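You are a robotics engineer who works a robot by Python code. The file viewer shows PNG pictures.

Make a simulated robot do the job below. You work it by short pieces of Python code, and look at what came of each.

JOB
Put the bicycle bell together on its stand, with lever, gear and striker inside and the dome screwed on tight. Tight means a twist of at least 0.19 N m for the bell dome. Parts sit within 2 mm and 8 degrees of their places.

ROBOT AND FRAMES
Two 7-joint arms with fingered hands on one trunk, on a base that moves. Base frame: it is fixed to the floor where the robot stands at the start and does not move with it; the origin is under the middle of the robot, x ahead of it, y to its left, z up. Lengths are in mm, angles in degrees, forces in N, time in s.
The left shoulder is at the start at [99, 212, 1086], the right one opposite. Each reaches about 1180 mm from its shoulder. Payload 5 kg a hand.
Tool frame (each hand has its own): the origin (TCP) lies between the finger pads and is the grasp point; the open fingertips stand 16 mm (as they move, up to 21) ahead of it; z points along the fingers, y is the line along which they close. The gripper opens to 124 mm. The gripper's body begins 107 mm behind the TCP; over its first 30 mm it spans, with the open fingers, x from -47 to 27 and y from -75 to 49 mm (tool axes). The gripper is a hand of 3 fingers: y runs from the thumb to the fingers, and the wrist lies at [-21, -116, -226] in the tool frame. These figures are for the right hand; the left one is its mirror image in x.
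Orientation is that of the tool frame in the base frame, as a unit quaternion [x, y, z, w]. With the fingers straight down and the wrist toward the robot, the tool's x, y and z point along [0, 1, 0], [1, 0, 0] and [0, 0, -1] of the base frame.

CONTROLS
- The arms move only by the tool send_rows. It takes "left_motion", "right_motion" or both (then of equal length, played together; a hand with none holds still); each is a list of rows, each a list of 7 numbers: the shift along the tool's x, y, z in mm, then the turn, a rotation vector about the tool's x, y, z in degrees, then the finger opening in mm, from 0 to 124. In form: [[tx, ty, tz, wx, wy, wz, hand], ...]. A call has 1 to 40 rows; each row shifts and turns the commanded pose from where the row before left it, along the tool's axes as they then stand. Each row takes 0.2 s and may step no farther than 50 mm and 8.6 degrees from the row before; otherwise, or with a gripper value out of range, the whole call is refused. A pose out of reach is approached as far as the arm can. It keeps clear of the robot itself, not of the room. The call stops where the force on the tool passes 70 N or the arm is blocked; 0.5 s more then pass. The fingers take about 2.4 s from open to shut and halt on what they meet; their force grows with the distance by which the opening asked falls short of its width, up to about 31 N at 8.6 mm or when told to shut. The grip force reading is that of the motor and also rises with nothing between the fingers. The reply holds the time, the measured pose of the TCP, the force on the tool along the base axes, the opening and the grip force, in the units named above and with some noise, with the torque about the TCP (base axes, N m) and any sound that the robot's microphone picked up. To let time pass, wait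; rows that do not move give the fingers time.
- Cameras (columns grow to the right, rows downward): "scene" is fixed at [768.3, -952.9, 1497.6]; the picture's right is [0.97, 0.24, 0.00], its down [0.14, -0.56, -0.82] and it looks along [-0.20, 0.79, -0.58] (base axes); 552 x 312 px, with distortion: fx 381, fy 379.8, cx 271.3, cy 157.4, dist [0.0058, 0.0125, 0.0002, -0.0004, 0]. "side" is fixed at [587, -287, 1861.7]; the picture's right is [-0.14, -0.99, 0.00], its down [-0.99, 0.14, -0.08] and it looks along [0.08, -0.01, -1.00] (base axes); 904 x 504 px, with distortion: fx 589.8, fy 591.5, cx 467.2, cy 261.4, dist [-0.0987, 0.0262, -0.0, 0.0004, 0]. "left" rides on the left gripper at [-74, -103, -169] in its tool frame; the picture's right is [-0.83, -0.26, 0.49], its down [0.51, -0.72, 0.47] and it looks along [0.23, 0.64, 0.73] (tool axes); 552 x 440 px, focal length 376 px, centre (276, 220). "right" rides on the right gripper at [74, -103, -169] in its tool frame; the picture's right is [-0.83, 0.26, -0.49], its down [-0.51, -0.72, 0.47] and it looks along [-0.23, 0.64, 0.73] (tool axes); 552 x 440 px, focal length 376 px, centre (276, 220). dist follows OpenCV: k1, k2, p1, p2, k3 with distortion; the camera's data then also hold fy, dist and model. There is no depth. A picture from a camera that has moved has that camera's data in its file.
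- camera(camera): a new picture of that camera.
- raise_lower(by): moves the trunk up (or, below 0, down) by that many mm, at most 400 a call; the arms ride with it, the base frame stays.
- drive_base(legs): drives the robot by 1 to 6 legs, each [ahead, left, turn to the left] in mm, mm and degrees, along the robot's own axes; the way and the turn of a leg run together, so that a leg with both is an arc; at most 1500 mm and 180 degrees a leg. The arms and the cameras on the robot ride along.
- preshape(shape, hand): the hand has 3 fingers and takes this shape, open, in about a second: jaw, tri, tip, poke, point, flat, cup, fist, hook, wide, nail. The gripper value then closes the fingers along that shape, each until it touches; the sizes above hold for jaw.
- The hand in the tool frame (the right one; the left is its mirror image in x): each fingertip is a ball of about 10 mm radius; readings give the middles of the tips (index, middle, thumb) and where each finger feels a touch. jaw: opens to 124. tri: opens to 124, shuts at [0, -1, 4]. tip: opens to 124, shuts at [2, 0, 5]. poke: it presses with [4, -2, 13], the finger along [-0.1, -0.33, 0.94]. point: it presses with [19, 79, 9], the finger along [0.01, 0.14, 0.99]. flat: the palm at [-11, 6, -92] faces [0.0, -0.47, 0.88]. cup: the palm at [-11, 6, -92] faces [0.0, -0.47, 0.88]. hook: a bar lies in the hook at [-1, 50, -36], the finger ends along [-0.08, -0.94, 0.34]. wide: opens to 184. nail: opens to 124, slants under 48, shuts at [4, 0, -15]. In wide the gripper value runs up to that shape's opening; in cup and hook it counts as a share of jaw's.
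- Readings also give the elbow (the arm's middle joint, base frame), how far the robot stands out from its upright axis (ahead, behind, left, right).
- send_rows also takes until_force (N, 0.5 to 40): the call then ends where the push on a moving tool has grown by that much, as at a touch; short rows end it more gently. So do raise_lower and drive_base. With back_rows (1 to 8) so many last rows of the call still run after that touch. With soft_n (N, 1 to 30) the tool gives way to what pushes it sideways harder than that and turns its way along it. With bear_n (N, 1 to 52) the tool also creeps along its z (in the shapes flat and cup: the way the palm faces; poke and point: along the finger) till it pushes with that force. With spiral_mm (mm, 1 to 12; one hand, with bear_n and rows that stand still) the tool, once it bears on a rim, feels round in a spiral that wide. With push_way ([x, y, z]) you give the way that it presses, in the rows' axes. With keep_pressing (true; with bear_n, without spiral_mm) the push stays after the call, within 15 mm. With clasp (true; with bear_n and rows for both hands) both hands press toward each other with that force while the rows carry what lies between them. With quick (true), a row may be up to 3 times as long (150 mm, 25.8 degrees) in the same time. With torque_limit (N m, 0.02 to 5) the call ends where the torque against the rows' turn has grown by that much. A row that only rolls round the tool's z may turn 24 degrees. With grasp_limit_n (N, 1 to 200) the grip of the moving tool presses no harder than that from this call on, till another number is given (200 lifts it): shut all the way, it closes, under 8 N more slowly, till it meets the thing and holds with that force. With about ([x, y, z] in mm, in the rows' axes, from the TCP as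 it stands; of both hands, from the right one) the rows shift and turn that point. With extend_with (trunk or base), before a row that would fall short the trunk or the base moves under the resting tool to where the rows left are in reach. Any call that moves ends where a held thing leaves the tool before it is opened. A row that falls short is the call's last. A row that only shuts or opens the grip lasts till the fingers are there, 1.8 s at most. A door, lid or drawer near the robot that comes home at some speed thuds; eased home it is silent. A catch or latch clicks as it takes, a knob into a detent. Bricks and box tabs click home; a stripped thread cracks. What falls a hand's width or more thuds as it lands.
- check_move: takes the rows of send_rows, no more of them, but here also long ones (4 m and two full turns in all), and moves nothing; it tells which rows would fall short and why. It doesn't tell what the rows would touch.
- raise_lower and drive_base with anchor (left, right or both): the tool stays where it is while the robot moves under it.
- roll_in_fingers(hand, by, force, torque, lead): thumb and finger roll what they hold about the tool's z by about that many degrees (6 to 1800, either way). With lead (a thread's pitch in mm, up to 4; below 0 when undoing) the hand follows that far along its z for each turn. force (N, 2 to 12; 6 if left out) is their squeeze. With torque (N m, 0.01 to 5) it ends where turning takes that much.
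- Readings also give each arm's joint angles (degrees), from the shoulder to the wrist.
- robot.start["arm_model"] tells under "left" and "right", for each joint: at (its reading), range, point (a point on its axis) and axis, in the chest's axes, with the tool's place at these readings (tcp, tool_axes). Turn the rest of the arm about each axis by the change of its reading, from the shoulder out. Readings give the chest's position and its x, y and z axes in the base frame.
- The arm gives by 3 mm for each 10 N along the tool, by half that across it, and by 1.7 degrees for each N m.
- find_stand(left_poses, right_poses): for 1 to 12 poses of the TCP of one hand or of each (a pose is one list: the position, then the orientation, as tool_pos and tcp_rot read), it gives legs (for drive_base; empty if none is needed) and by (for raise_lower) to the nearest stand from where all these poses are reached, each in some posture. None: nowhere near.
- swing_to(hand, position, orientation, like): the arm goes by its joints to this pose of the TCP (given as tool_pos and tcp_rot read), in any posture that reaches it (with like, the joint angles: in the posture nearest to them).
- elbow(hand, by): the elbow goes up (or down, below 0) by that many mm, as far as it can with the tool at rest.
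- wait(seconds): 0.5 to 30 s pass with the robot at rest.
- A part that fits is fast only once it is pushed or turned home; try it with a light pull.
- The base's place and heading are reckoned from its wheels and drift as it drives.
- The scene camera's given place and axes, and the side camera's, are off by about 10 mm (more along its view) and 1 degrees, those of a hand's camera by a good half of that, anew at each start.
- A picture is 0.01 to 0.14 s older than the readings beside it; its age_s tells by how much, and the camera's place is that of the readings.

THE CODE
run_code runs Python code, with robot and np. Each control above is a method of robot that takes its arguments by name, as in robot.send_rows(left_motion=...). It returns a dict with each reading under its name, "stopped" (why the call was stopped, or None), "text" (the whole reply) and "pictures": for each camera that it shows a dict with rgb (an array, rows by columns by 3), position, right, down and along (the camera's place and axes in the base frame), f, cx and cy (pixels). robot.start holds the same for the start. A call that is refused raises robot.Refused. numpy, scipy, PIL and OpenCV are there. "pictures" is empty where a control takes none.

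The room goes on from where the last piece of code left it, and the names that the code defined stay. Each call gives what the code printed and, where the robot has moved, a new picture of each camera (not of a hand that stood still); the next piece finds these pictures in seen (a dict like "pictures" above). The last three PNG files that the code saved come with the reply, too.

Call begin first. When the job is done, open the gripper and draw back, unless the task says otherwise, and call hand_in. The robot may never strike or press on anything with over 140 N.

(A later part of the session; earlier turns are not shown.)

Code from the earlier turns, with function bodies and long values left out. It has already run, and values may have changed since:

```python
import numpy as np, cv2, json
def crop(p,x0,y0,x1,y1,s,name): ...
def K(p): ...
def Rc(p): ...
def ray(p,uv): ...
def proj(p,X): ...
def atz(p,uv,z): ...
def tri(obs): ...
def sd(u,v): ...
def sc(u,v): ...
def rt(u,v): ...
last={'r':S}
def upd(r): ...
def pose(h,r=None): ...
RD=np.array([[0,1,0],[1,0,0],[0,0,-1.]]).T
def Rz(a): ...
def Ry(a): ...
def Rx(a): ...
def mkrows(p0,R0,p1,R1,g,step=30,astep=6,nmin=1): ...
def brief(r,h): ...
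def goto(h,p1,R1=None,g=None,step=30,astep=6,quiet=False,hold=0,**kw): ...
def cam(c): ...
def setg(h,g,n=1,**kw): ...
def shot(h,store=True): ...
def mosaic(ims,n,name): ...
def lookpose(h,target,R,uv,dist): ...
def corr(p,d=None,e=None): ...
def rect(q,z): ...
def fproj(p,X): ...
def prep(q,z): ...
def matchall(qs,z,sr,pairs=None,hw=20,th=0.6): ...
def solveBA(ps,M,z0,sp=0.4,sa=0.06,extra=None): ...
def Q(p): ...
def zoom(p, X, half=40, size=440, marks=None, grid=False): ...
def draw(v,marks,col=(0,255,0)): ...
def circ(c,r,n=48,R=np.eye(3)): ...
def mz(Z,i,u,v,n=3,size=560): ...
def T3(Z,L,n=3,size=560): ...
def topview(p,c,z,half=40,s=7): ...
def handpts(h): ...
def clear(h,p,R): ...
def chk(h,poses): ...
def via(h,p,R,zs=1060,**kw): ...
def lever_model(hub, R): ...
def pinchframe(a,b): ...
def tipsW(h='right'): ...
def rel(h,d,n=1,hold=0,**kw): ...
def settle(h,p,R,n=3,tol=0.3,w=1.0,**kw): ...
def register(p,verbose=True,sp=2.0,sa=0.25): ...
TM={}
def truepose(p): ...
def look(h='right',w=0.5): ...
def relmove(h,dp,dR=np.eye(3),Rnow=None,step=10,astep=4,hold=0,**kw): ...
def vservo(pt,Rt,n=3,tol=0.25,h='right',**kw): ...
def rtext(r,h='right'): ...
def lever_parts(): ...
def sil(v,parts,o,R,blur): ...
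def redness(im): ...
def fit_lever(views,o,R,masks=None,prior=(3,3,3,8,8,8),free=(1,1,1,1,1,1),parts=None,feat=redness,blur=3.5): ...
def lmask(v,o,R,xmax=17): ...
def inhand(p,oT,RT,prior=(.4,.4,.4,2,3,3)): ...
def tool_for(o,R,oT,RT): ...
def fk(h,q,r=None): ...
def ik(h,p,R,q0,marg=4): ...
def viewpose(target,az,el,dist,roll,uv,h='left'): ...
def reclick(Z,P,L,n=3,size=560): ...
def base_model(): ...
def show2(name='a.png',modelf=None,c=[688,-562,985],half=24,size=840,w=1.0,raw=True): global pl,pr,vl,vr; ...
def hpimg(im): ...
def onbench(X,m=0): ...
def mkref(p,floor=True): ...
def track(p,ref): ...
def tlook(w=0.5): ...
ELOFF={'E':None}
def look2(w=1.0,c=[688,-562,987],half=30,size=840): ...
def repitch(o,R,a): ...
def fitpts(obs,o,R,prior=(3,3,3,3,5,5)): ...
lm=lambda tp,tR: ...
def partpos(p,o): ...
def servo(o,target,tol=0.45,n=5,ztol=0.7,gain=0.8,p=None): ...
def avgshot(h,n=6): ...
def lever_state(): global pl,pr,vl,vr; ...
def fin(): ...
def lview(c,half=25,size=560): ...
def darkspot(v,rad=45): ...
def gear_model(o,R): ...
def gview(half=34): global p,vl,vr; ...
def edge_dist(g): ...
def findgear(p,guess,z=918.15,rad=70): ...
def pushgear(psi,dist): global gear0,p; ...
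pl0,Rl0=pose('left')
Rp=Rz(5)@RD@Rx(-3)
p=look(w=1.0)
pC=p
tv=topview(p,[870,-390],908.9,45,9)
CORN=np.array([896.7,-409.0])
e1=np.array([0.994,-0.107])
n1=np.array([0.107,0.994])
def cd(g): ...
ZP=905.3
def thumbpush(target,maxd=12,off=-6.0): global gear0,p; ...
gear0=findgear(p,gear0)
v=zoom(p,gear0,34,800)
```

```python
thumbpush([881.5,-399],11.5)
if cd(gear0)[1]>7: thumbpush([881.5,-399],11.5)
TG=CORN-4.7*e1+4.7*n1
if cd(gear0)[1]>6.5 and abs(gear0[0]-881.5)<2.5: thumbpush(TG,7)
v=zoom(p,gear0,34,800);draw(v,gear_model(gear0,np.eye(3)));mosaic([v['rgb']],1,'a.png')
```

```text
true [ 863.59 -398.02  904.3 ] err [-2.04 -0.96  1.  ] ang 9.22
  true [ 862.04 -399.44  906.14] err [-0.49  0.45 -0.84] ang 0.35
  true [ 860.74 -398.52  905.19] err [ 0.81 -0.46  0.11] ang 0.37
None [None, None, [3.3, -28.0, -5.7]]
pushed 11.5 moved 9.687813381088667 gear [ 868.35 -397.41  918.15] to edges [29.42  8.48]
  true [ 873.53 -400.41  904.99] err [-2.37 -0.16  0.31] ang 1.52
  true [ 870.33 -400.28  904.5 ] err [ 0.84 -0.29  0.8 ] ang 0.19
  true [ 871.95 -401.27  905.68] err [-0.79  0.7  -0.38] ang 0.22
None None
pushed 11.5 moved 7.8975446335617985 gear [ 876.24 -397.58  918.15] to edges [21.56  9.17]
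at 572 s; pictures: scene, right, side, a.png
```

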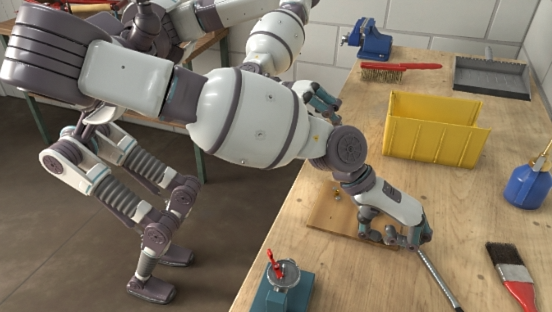

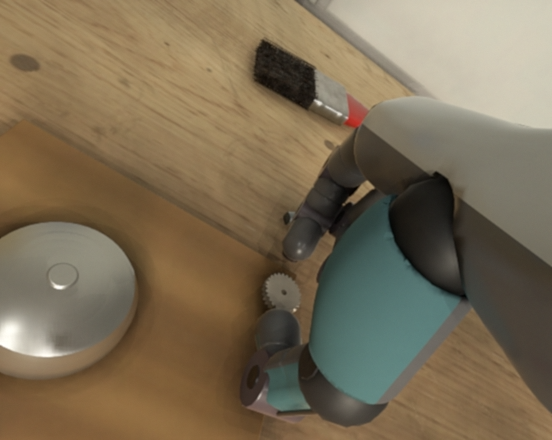

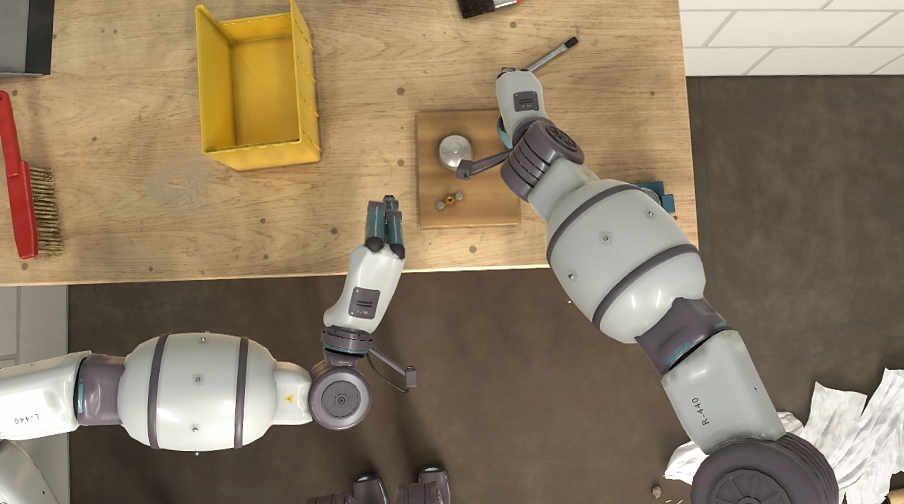

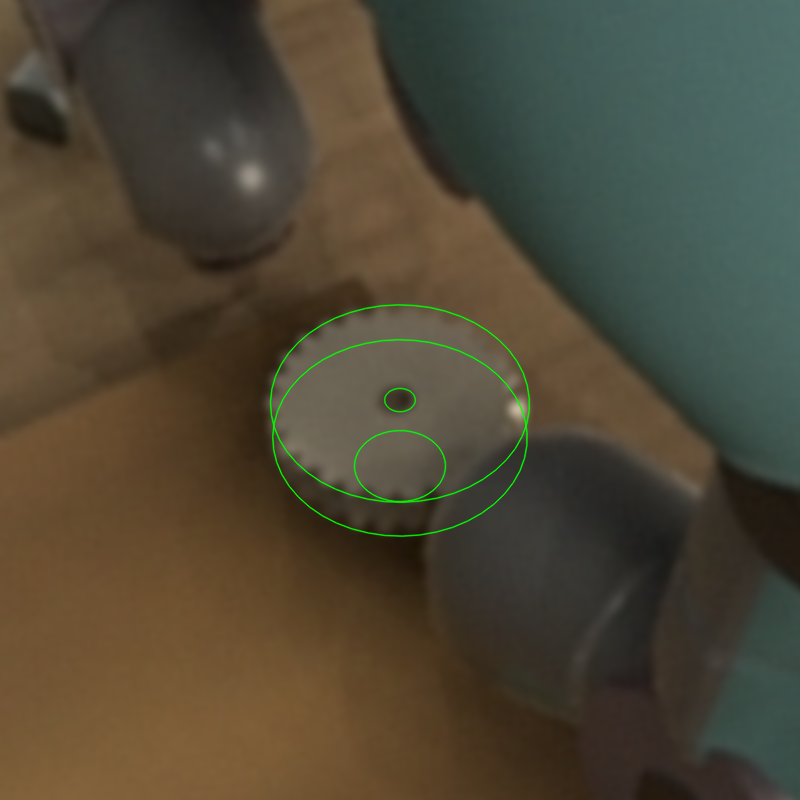

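```python
def edges(): return [np.array([[*(CORN-60*e1),908.9],[*CORN,908.9],[*(CORN+60*n1),908.9]])]
def cview(p):
    v=zoom(p,[*CORN+[-8,5],912],34,800);v['rgb']=np.clip(255*(v['rgb']/160.)**0.9,0,255).astype(np.uint8);draw(v,gear_model(gear0,np.eye(3)));draw(v,edges(),(255,0,0));return v
v=cview(p);v2=cview(pC);mosaic([v['rgb'],v2['rgb']],2,'a.png');print(p['E'],p['T'][0],p['tp'])
```

```text
[-0.82  0.25  0.27  0.04  0.03  0.05] [ 881.17 -402.15  905.07] [ 882.1 -401.9  904.9]
at 572 s; pictures: a.png
```

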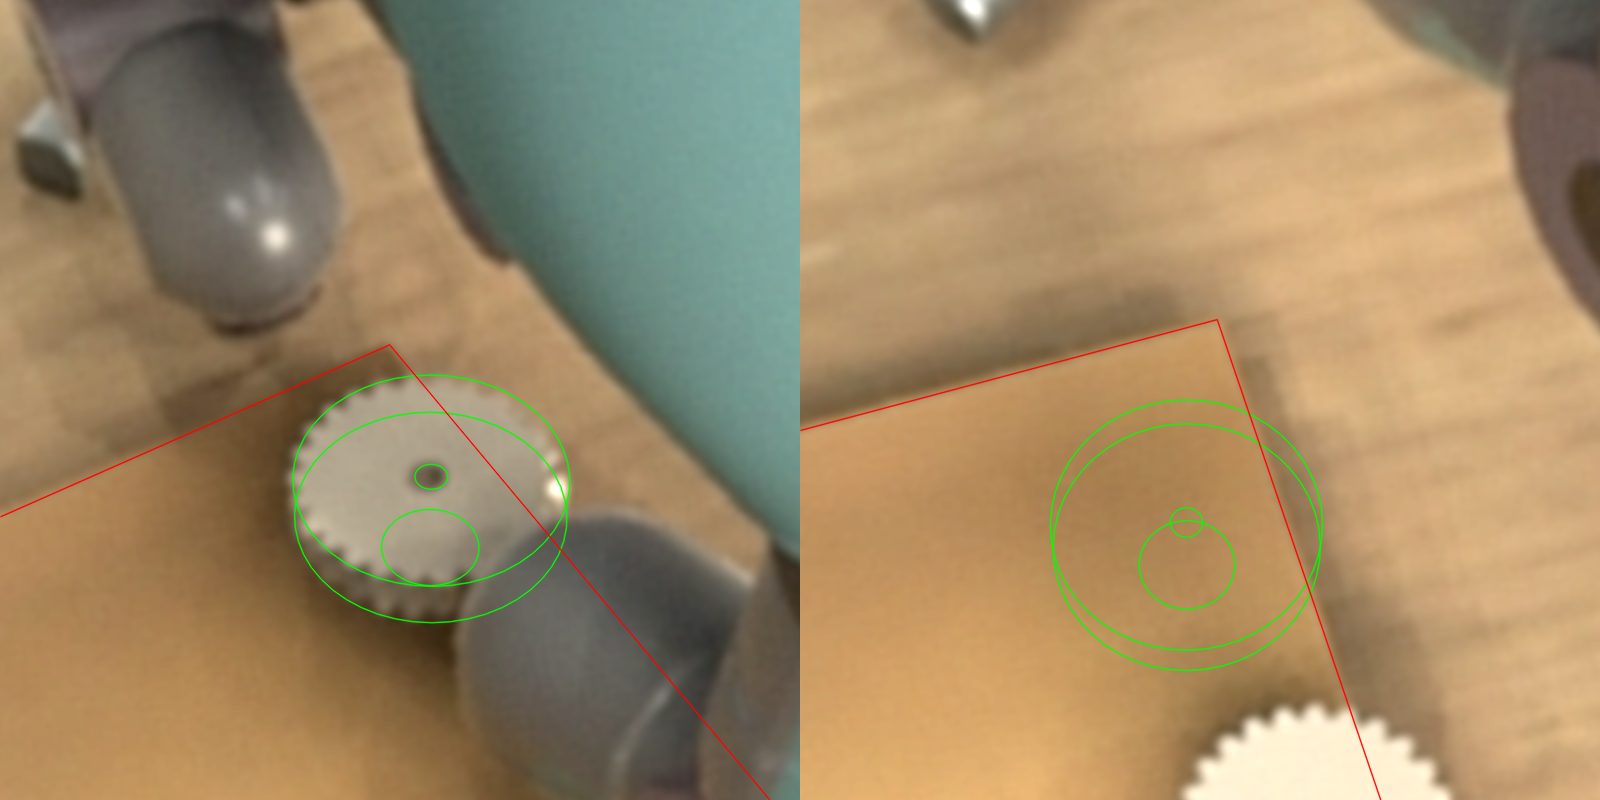

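```python
d=np.array([*(TG-gear0[:2]),0]);d/=np.linalg.norm(d);psi=np.degrees(np.arctan2(d[1],d[0]));print(psi)
Rp=Rz(psi)@RD@Rx(-1.2)
pT=gear0-Rp@[3.4,-0.6,-13];pT[2]=905.2
p=vservo(pT,Rp,n=3,tol=0.6)
r=setg('right',25,3);print(r['right_grip_width'],r.get('right_touch'),r['right_grip_force'])
vs=[]
for i in range(6):
    p=look(w=0.5);tp,tR=p['T'];gear0=findgear(p,gear0+d*(1.2 if i else 0),rad=60);print(tp,'gear',gear0,'in tool',tR.T@(gear0-tp),cd(gear0),last['r'].get('right_touch'))
    v=zoom(p,gear0,22,520);v['rgb']=np.clip(255*(v['rgb']/160.)**0.9,0,255).astype(np.uint8);draw(v,gear_model(gear0,np.eye(3)));draw(v,edges(),(255,0,0));vs.append(v)
    if i<5: r=relmove('right',d*1.6,step=0.8,hold=1)
mosaic([v['rgb'] for v in vs],3,'a.png')
```

```text
-20.992557991844123
  true [ 881.19 -402.08  905.04] err [-5.35  1.02  0.16] ang 14.22
  true [ 874.97 -401.13  905.05] err [0.87 0.07 0.15] ang 0.26
  true [ 875.95 -400.85  906.07] err [-0.11 -0.21 -0.87] ang 0.26
  true [ 876.28 -402.01  905.12] err [-0.44  0.95  0.08] ang 0.48
26.4 None 0.1
[ 876.28 -401.98  905.06] gear [ 876.26 -397.28  918.15] in tool [  4.32  -1.41 -13.14] [21.57  9.46] None
[ 877.68 -402.1   905.16] gear [ 876.34 -397.27  918.15] in tool [  3.96  -2.69 -13.08] [21.5   9.48] None
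[ 879.95 -401.59  905.19] gear [ 877.8  -397.75  918.15] in tool [  2.75  -3.07 -13.05] [19.99  9.16] None
[ 881.64 -403.36  904.26] gear [ 880.08 -399.21  918.15] in tool [  3.25  -2.62 -13.97] [17.57  7.95] None
[ 882.89 -404.08  905.27] gear [ 881.2  -399.57  918.15] in tool [  3.54  -2.91 -12.97] [16.42  7.72] None
[ 883.71 -403.87  904.  ] gear [ 881.86 -400.04  918.15] in tool [  2.83  -2.77 -14.24] [15.71  7.31] None
at 587 s; pictures: scene, right, side, a.png
```

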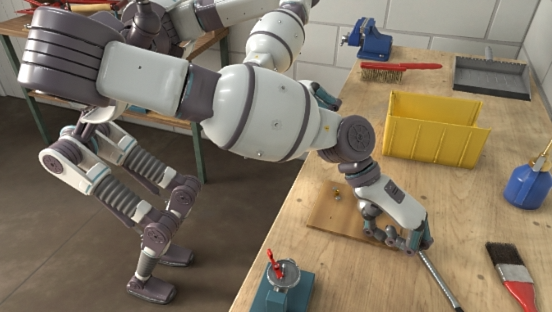

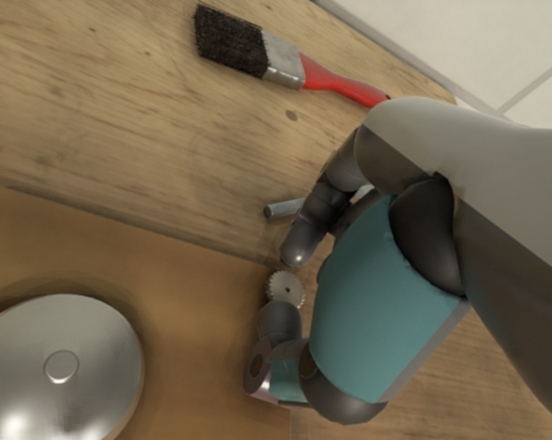

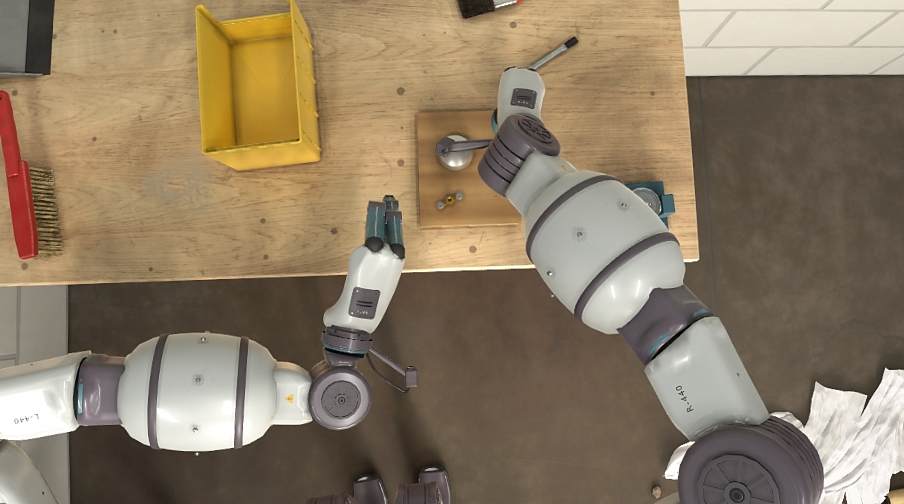

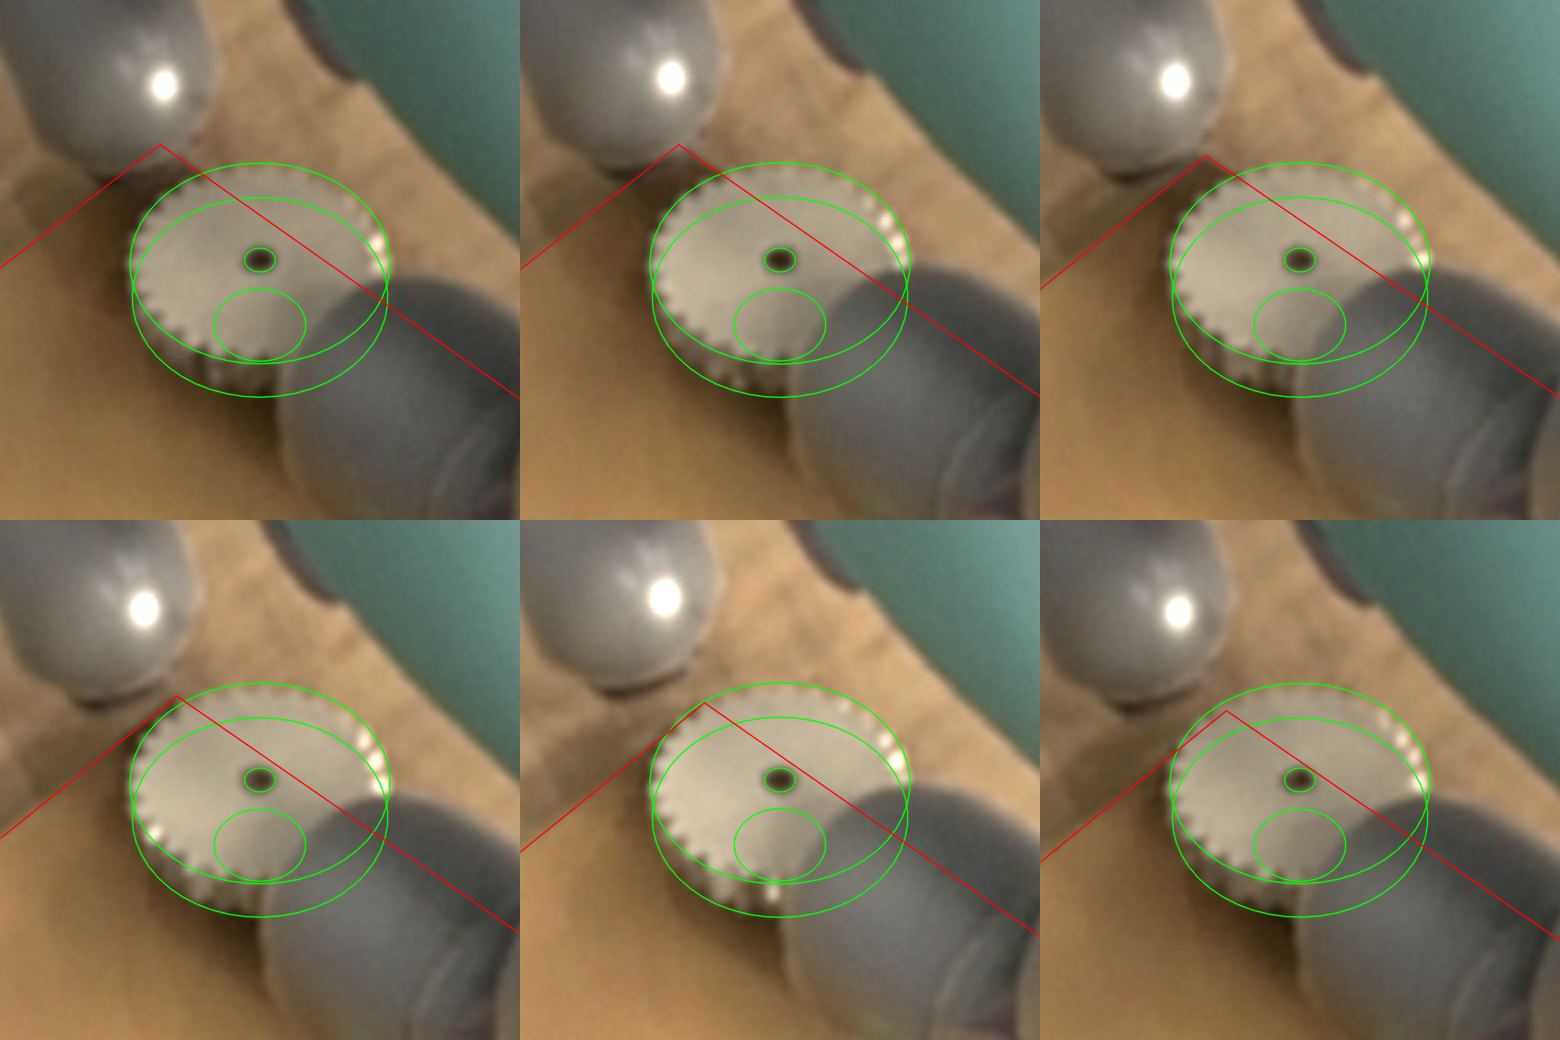

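```python
for i in range(14):
    rem=TG-gear0[:2];dist=np.linalg.norm(rem);c=cd(gear0)
    if c[0]<5.3 or c[1]<3.8:break
    d=np.array([*rem/dist,0])
    if c[1]<5.2 or dist<3: d=np.array([*(e1+n1*np.clip((4.9-c[1])*0.15,-0.3,0.3)),0]);d/=np.linalg.norm(d)
    tp,tR=p['T'];thumbc=tp+tR@[3.0,-2.8-20,-13.3]
    want=gear0+d*(min(1.6,c[0]-4.7)-20)
    mv=want-thumbc;mv[2]=(905.1-tp[2])*0.6
    r=relmove('right',mv,Rnow=tR,step=0.8,hold=1)
    p=look(w=0.5);tp,tR=p['T'];gear0=findgear(p,gear0+d*1.2,rad=60);print(tp,'gear',gear0,'in tool',tR.T@(gear0-tp),cd(gear0),last['r'].get('right_touch'))
v=zoom(p,gear0,30,800);v['rgb']=np.clip(255*(v['rgb']/160.)**0.9,0,255).astype(np.uint8);draw(v,gear_model(gear0,np.eye(3)));draw(v,edges(),(255,0,0));mosaic([v['rgb']],1,'a.png')
```

```text
[ 884.2  -405.83  906.08] gear [ 882.48 -400.41  918.15] in tool [  4.38  -3.27 -12.17] [15.05  7.02] None
[ 886.55 -405.34  904.66] gear [ 884.76 -401.25  918.15] in tool [  3.11  -2.82 -13.58] [12.7   6.43] None
[ 886.94 -407.56  905.91] gear [ 885.35 -401.71  918.15] in tool [  4.83  -3.31 -12.35] [12.06  6.04] None
[ 888.27 -407.25  904.84] gear [ 886.95 -401.98  918.15] in tool [  4.38  -2.82 -13.4 ] [10.44  5.94] None
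[ 889.6  -407.35  905.06] gear [ 887.95 -402.65  918.15] in tool [  3.73  -2.93 -13.18] [9.38 5.38] None
[ 891.18 -409.26  905.06] gear [ 889.9  -403.41  918.15] in tool [  4.94  -3.   -13.19] [7.36 4.83] None
[ 891.88 -412.8   905.15] gear [ 891.17 -404.41  918.15] in tool [  7.51  -3.41 -13.12] [5.99 3.97] None
[ 892.69 -416.03  904.  ] gear [ 892.5  -404.89  918.15] in tool [ 10.26  -3.89 -14.29] [4.61 3.63] None
at 599 s; pictures: scene, right, side, a.png
```

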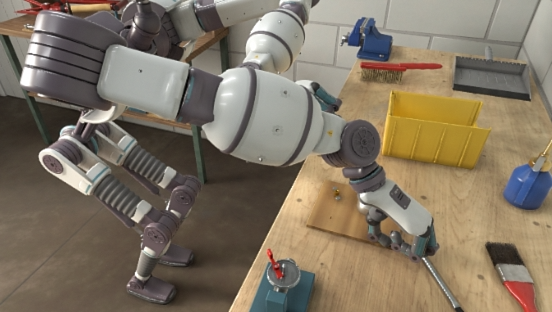

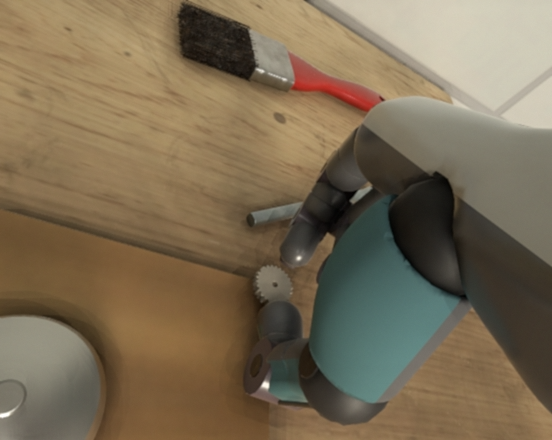

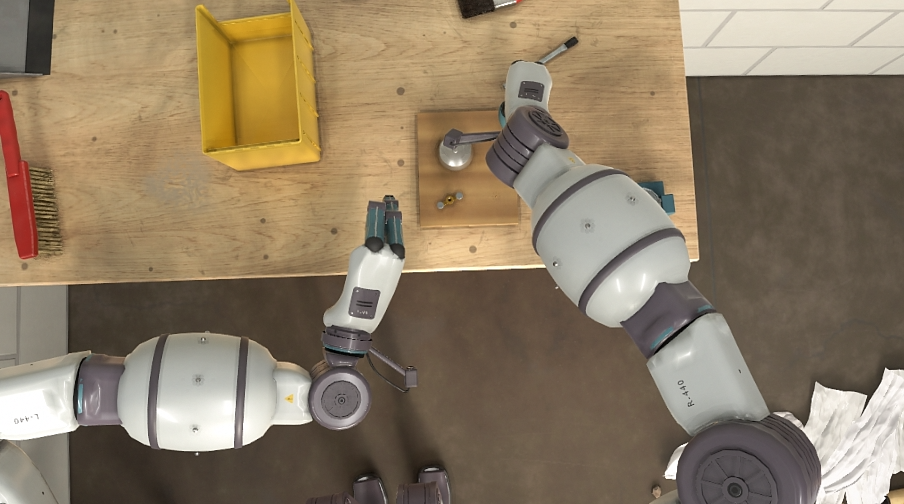

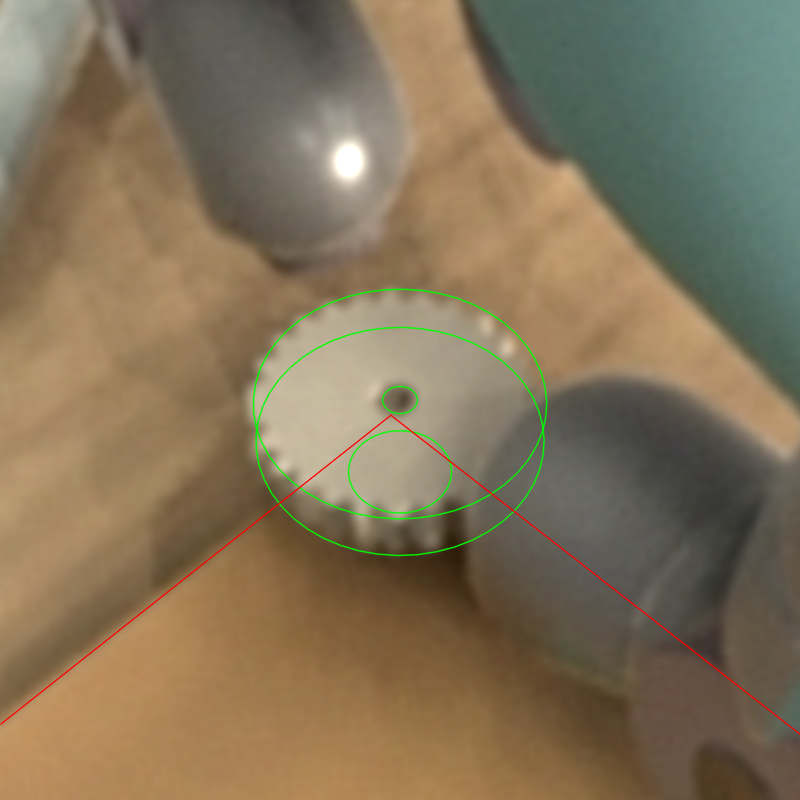

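```python
tp,tR=p['T']
r=relmove('right',tR@[0,-1.5,0],step=1);r=setg('right',36,2)
r=relmove('right',[0,0,30],step=4)
r=relmove('right',[0,0,25],step=10)
r=upd(robot.preshape(shape='tip',hand='right'));r=setg('right',32,3)
RT_=Rz(37)@RD@Rx(-2.3);mT=np.array([1.4,-0.3,4.4])
r=goto('right',np.array([*gear0[:2],955])-RT_@mT,RT_,step=10)
q0=np.array(last['r']['left_joint angles'])
for az,el,dist,roll in((140,14,260,20),(135,15,260,25),(145,14,260,15)):
    pV,RV=viewpose([892,-405,918],az,el,dist,roll,(470,230));q,e=ik('left',pV,RV,q0);print(az,pV,clear('left',pV,RV),q.round(0),round(e,1),fk('left',q)[2][[3,5]].round(0).tolist(),pV+RV@TM['left'][0])
print(pose('right')[0]+RT_@[74,-103,-169]-[0,0,39])
```

```text
right t 609.4 pos [ 892.8 -406.1  961.5] z [ 0.03  0.03 -1.  ] yaw 37.0 F [-0.3, 0.0, -0.8] T [-0.03, -0.01, 0.02] w 33.9 gf 0.0 stop None
140 [ 895.39 -293.42  993.19] (31.6, 2, 3) [ 138.   10. -110.   91.   -7.  -45.   94.] 0.0 [[568.0, 259.0, 1173.0], [695.0, -145.0, 1043.0]] [ 698.74 -242.84  980.9 ]
135 [ 903.7  -300.13 1001.56] (42.6, 2, 5) [ 139.   10. -111.   88.  -10.  -36.   93.] 0.0 [[566.0, 262.0, 1180.0], [718.0, -135.0, 1055.0]] [ 714.42 -227.42  985.29]
145 [ 886.72 -288.72  985.57] (23.9, 2, 3) [ 138.    8. -110.   93.   -2.  -53.   96.] 0.0 [[569.0, 249.0, 1171.0], [674.0, -160.0, 1037.0]] [ 685.35 -260.3   980.9 ]
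[ 760.66 -413.02 1087.23]
at 609 s; pictures: scene, right, side
```

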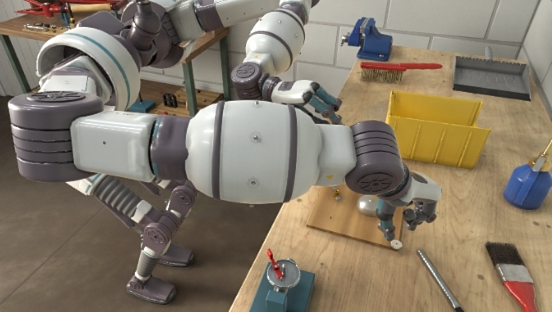

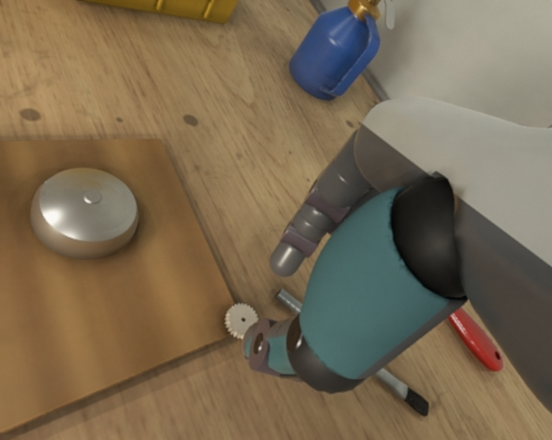

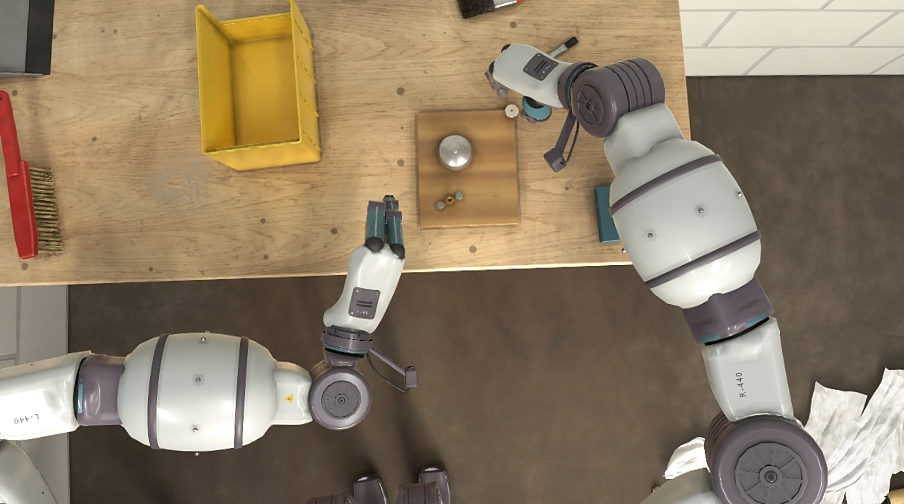

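```python
print(pose('right')); print(pose('left'))
```

```text
(array([ 892.8, -406.1,  961.5]), array([[-0.6 ,  0.8 ,  0.03],
       [ 0.8 ,  0.6 ,  0.03],
       [ 0.  ,  0.04, -1.  ]]))
(array([ 735.8, -191.5, 1038. ]), array([[ 0.3 ,  0.48,  0.82],
       [ 0.91, -0.39, -0.11],
       [ 0.27,  0.78, -0.56]]))
at 609 s; pictures: none, as the robot has not moved
```

```python
pV,RV=viewpose([892,-405,918],140,14,260,20,(470,230))
print(pV,RV); print(clear('left',pV,RV))
print(chk('left',[(np.array([pV[0],pV[1],1060]),RV),(pV,RV)]))
pl=shot('left',False);pr=shot('right',False)
mosaic([pl['rgb'],pr['rgb']],2,'a.png')
```

```text
[ 895.39 -293.42  993.19] [[ 0.54  0.33  0.77]
 [ 0.76 -0.59 -0.28]
 [ 0.37  0.74 -0.57]]
(31.6, 2, 3)
every row is in reach
left fingertips at the last pose, as now bent (base frame): [[905.0, -308.0, 1000.0], [859.0, -268.0, 1026.0], [896.0, -287.0, 978.0]]
at 610 s; pictures: scene, side, a.png
```

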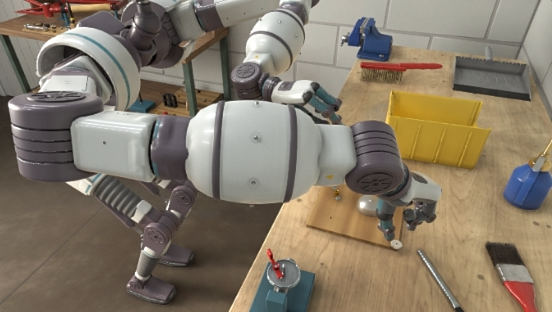

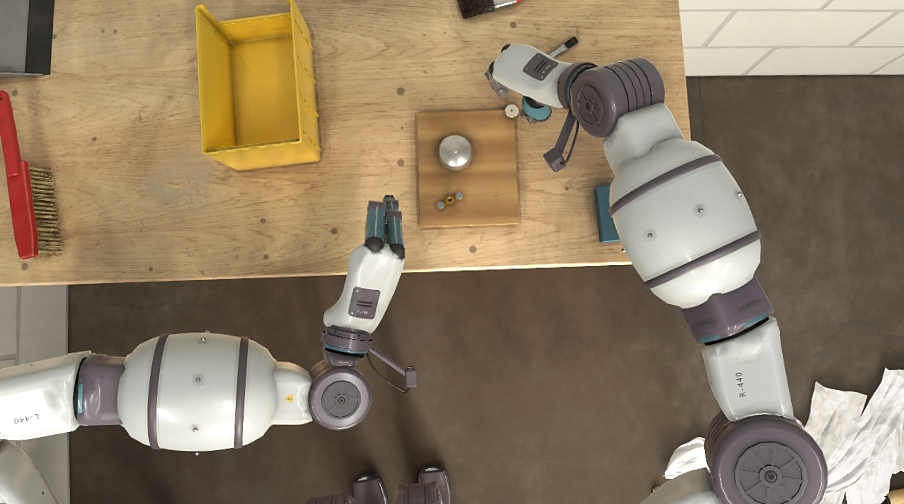

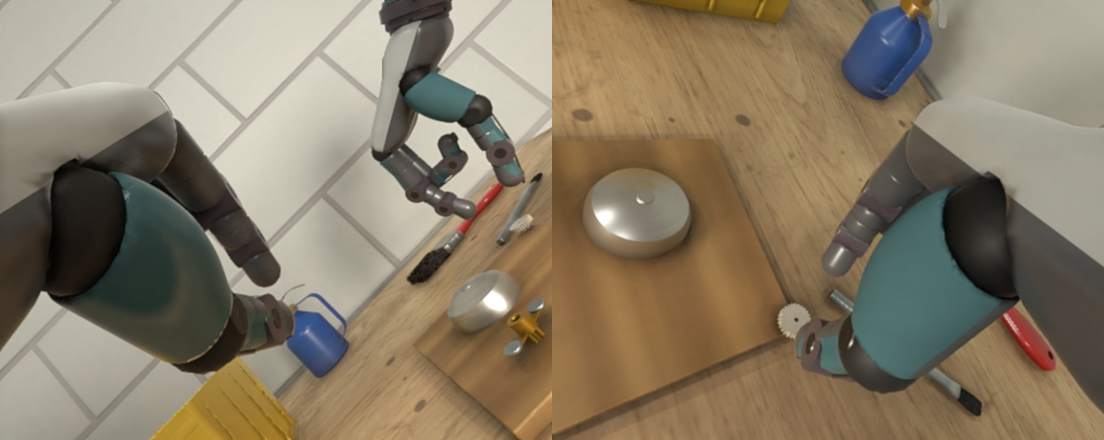

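```python
r=via('left',pV,RV,zs=1060)
pl=look('left',1.0); ELOFF['E']=pl['E']; print(pl['E'])
p=look('right',1.0); print(p['T'][0]); g=findgear(p,gear0); print(g, gear0)
gview()
```

```text
left t 614.6 pos [ 895.7 -291.8  992.1] z [ 0.77 -0.29 -0.57] yaw -61.6 F [-0.9, -0.2, 1.0] T [0.0, 0.0, 0.0] w 8.7 gf 0.0 stop None
[ 0.26 -0.69 -0.14 -0.01 -0.02  0.06]
[ 892.93 -406.56  960.82]
[ 892.93 -404.7   918.15] [ 892.5  -404.89  918.15]
[ 892.91 -406.59  960.9 ] gear in tool [ 1.24 -1.07 42.76] [[1.7, 26.1, 4.8], [-13.1, -4.7, -57.6], [0.3, -25.5, 2.8]] None [-0.19, 0.04, 0.07] 0.1
at 618 s; pictures: scene, left, side, a.png
```

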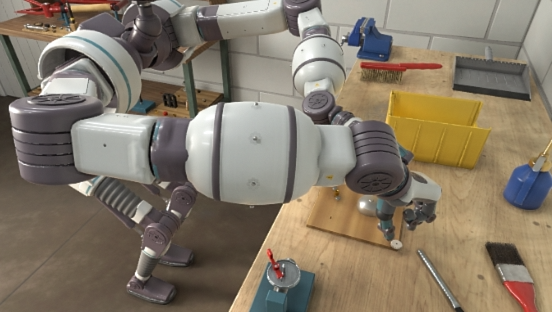

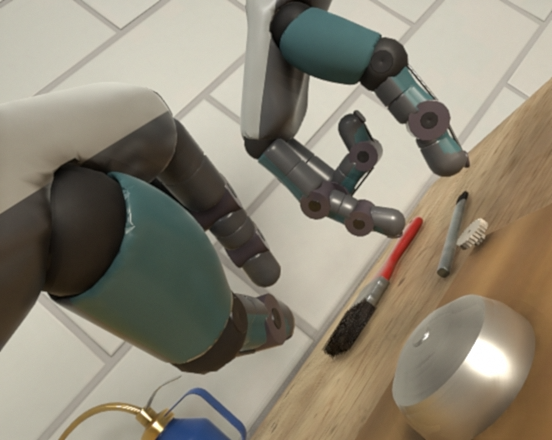

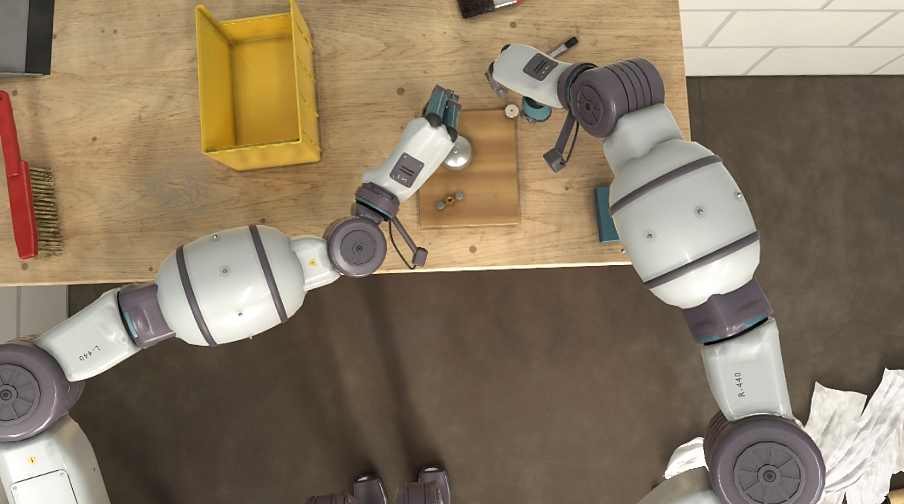

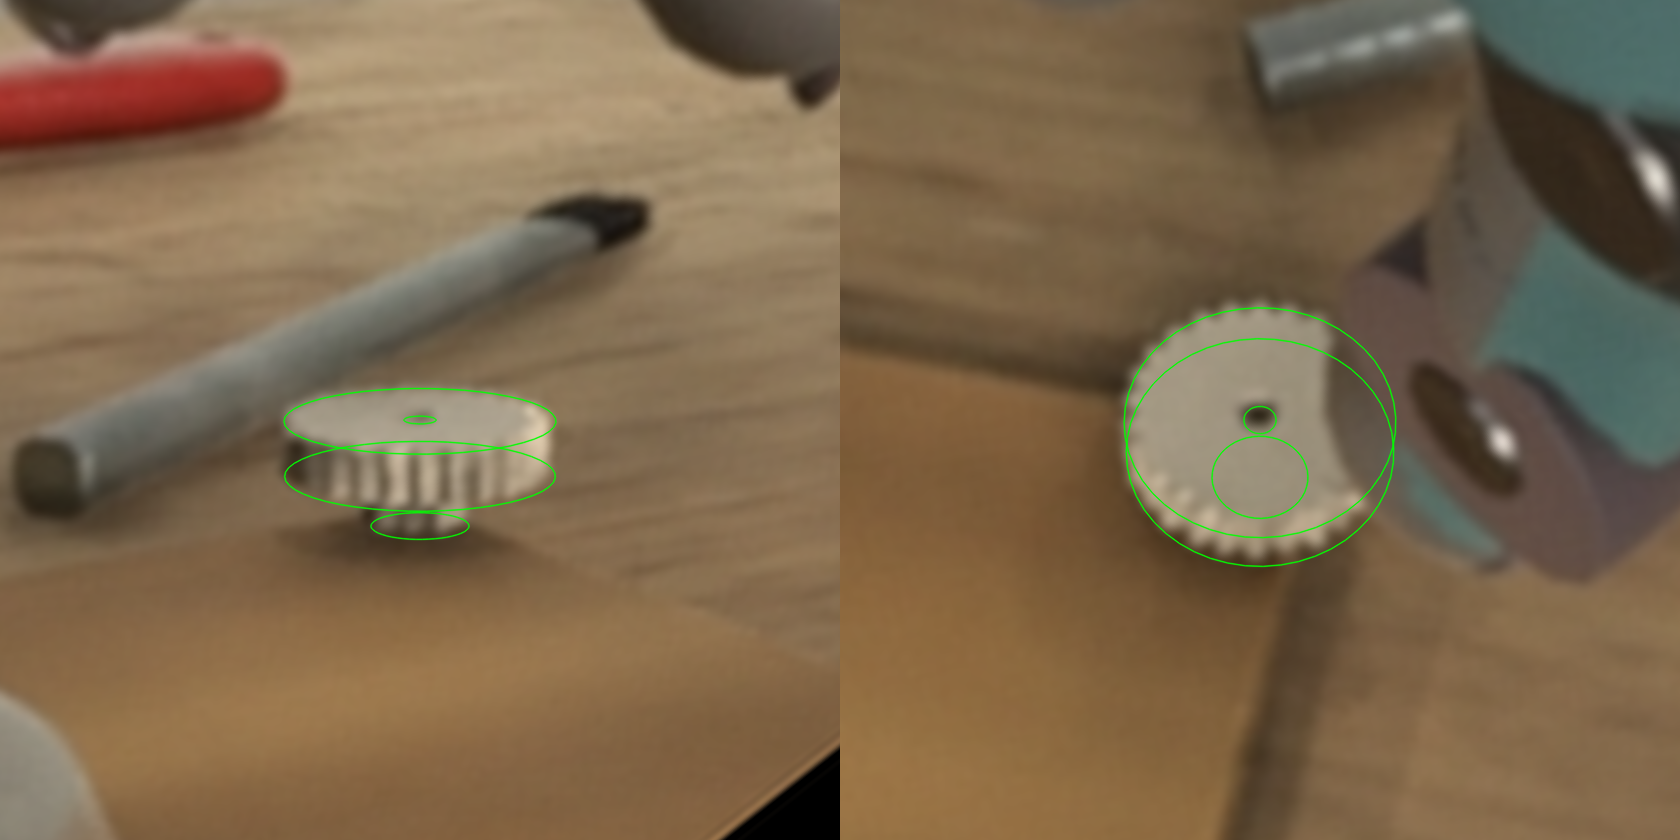

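```python
gear0=np.array([892.85,-404.7,918.15])
eq=np.array([gear0[0],gear0[1],916.5]); tgt=eq-RT_@mT; print(tgt)
p=look('right',1.0)
r=relmove('right',tgt+[0,0,14]-p['T'][0],RT_@p['T'][1].T,p['T'][1],step=5)
p=vservo(tgt+[0,0,10],RT_,1,0.6,step=2)
gview()
```

```text
[ 893.79 -405.74  920.91]
  true [ 893.9  -406.28  935.8 ] err [-0.11  0.54 -4.89] ang 0.15
  true [ 892.72 -405.51  931.36] err [ 1.07 -0.24 -0.46] ang 0.13
[ 892.7  -405.5   931.39] gear in tool [ 0.55  0.1  13.25] [[1.7, 26.1, 4.8], [-13.1, -4.7, -57.6], [0.3, -25.5, 2.8]] None [-0.22, -0.1, 0.41] 0.1
at 624 s; pictures: scene, right, side, a.png
```

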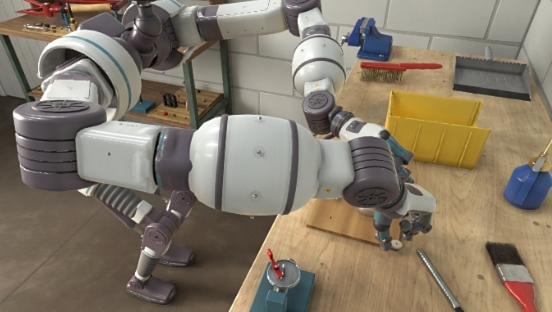

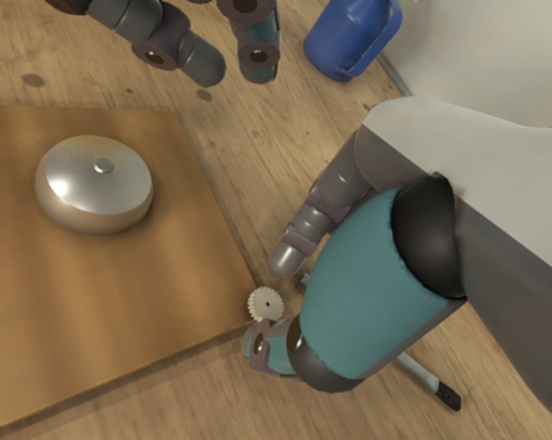

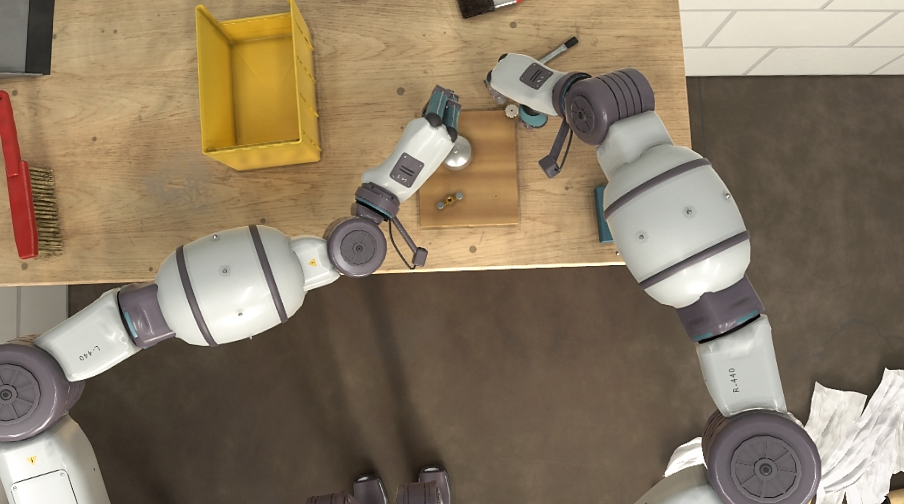

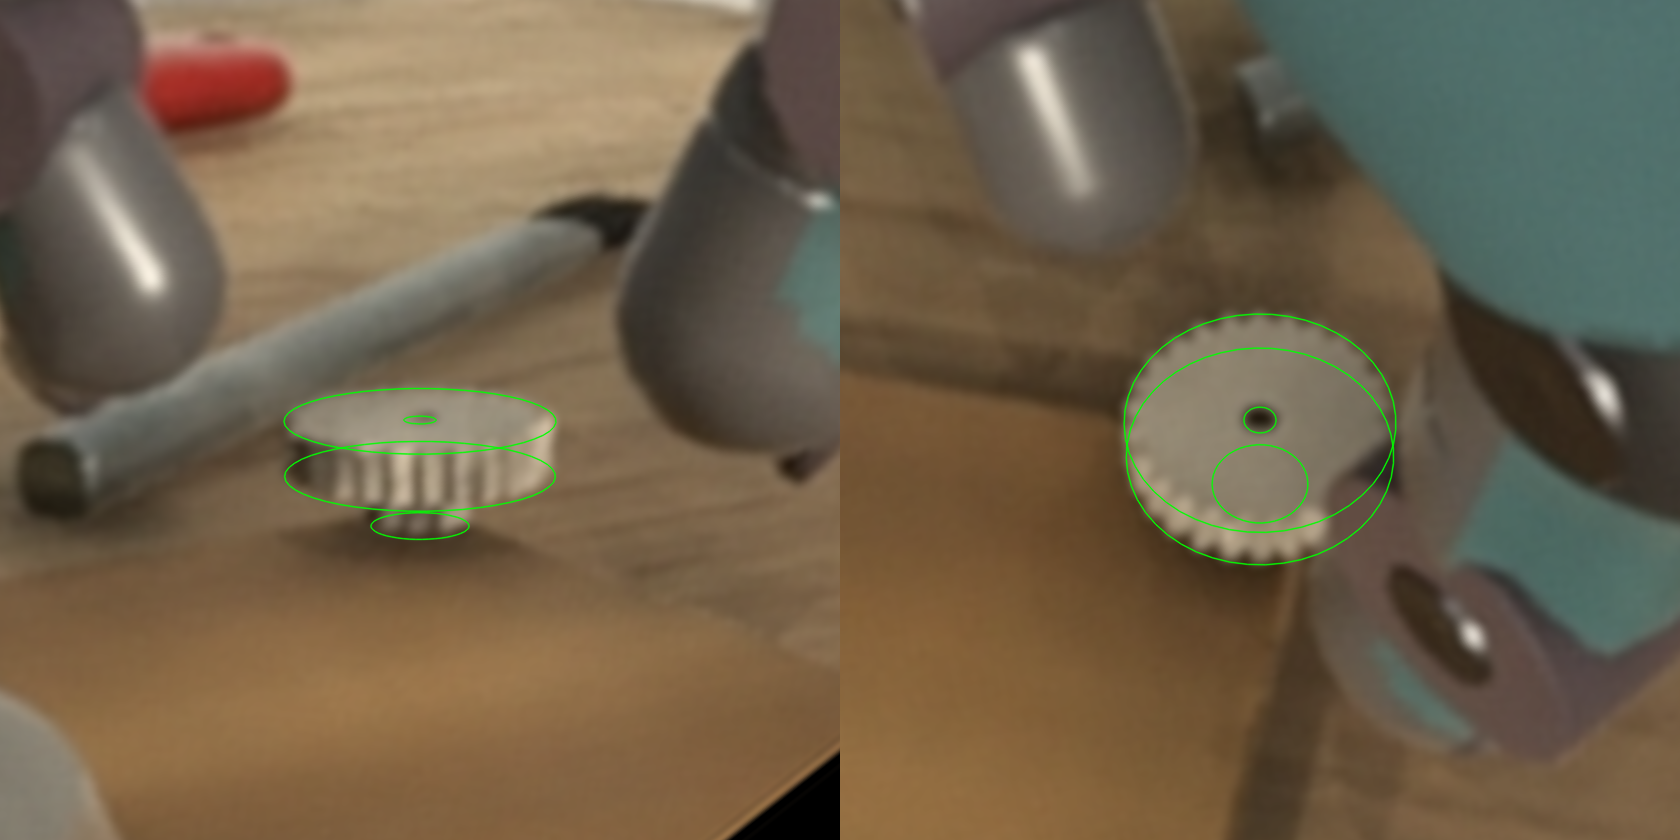

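```python
p=vservo(tgt+[0,0,4],RT_,1,0.6,step=2)
print(last['r']['right_mean force'])
p=vservo(tgt,RT_,2,0.5,step=1.5)
gview()
```

```text
true [ 892.73 -405.48  931.39] err [ 1.06 -0.26 -6.48] ang 0.14
  true [ 893.99 -406.45  925.55] err [-0.2   0.71 -0.64] ang 0.14
[-0.09, -0.3, -0.21]
  true [ 893.97 -406.4   925.56] err [-0.17  0.65 -4.65] ang 0.14
  true [ 893.96 -406.18  920.25] err [-0.17  0.43  0.66] ang 0.13
  true [ 893.73 -405.21  920.24] err [ 0.06 -0.53  0.67] ang 0.14
[ 893.72 -405.16  920.25] gear in tool [ 0.89 -0.5   2.09] [[1.7, 26.1, 4.8], [-13.1, -4.7, -57.6], [0.3, -25.5, 2.8]] None [0.19, 0.09, -0.56] 0.1
at 633 s; pictures: scene, right, side, a.png
```

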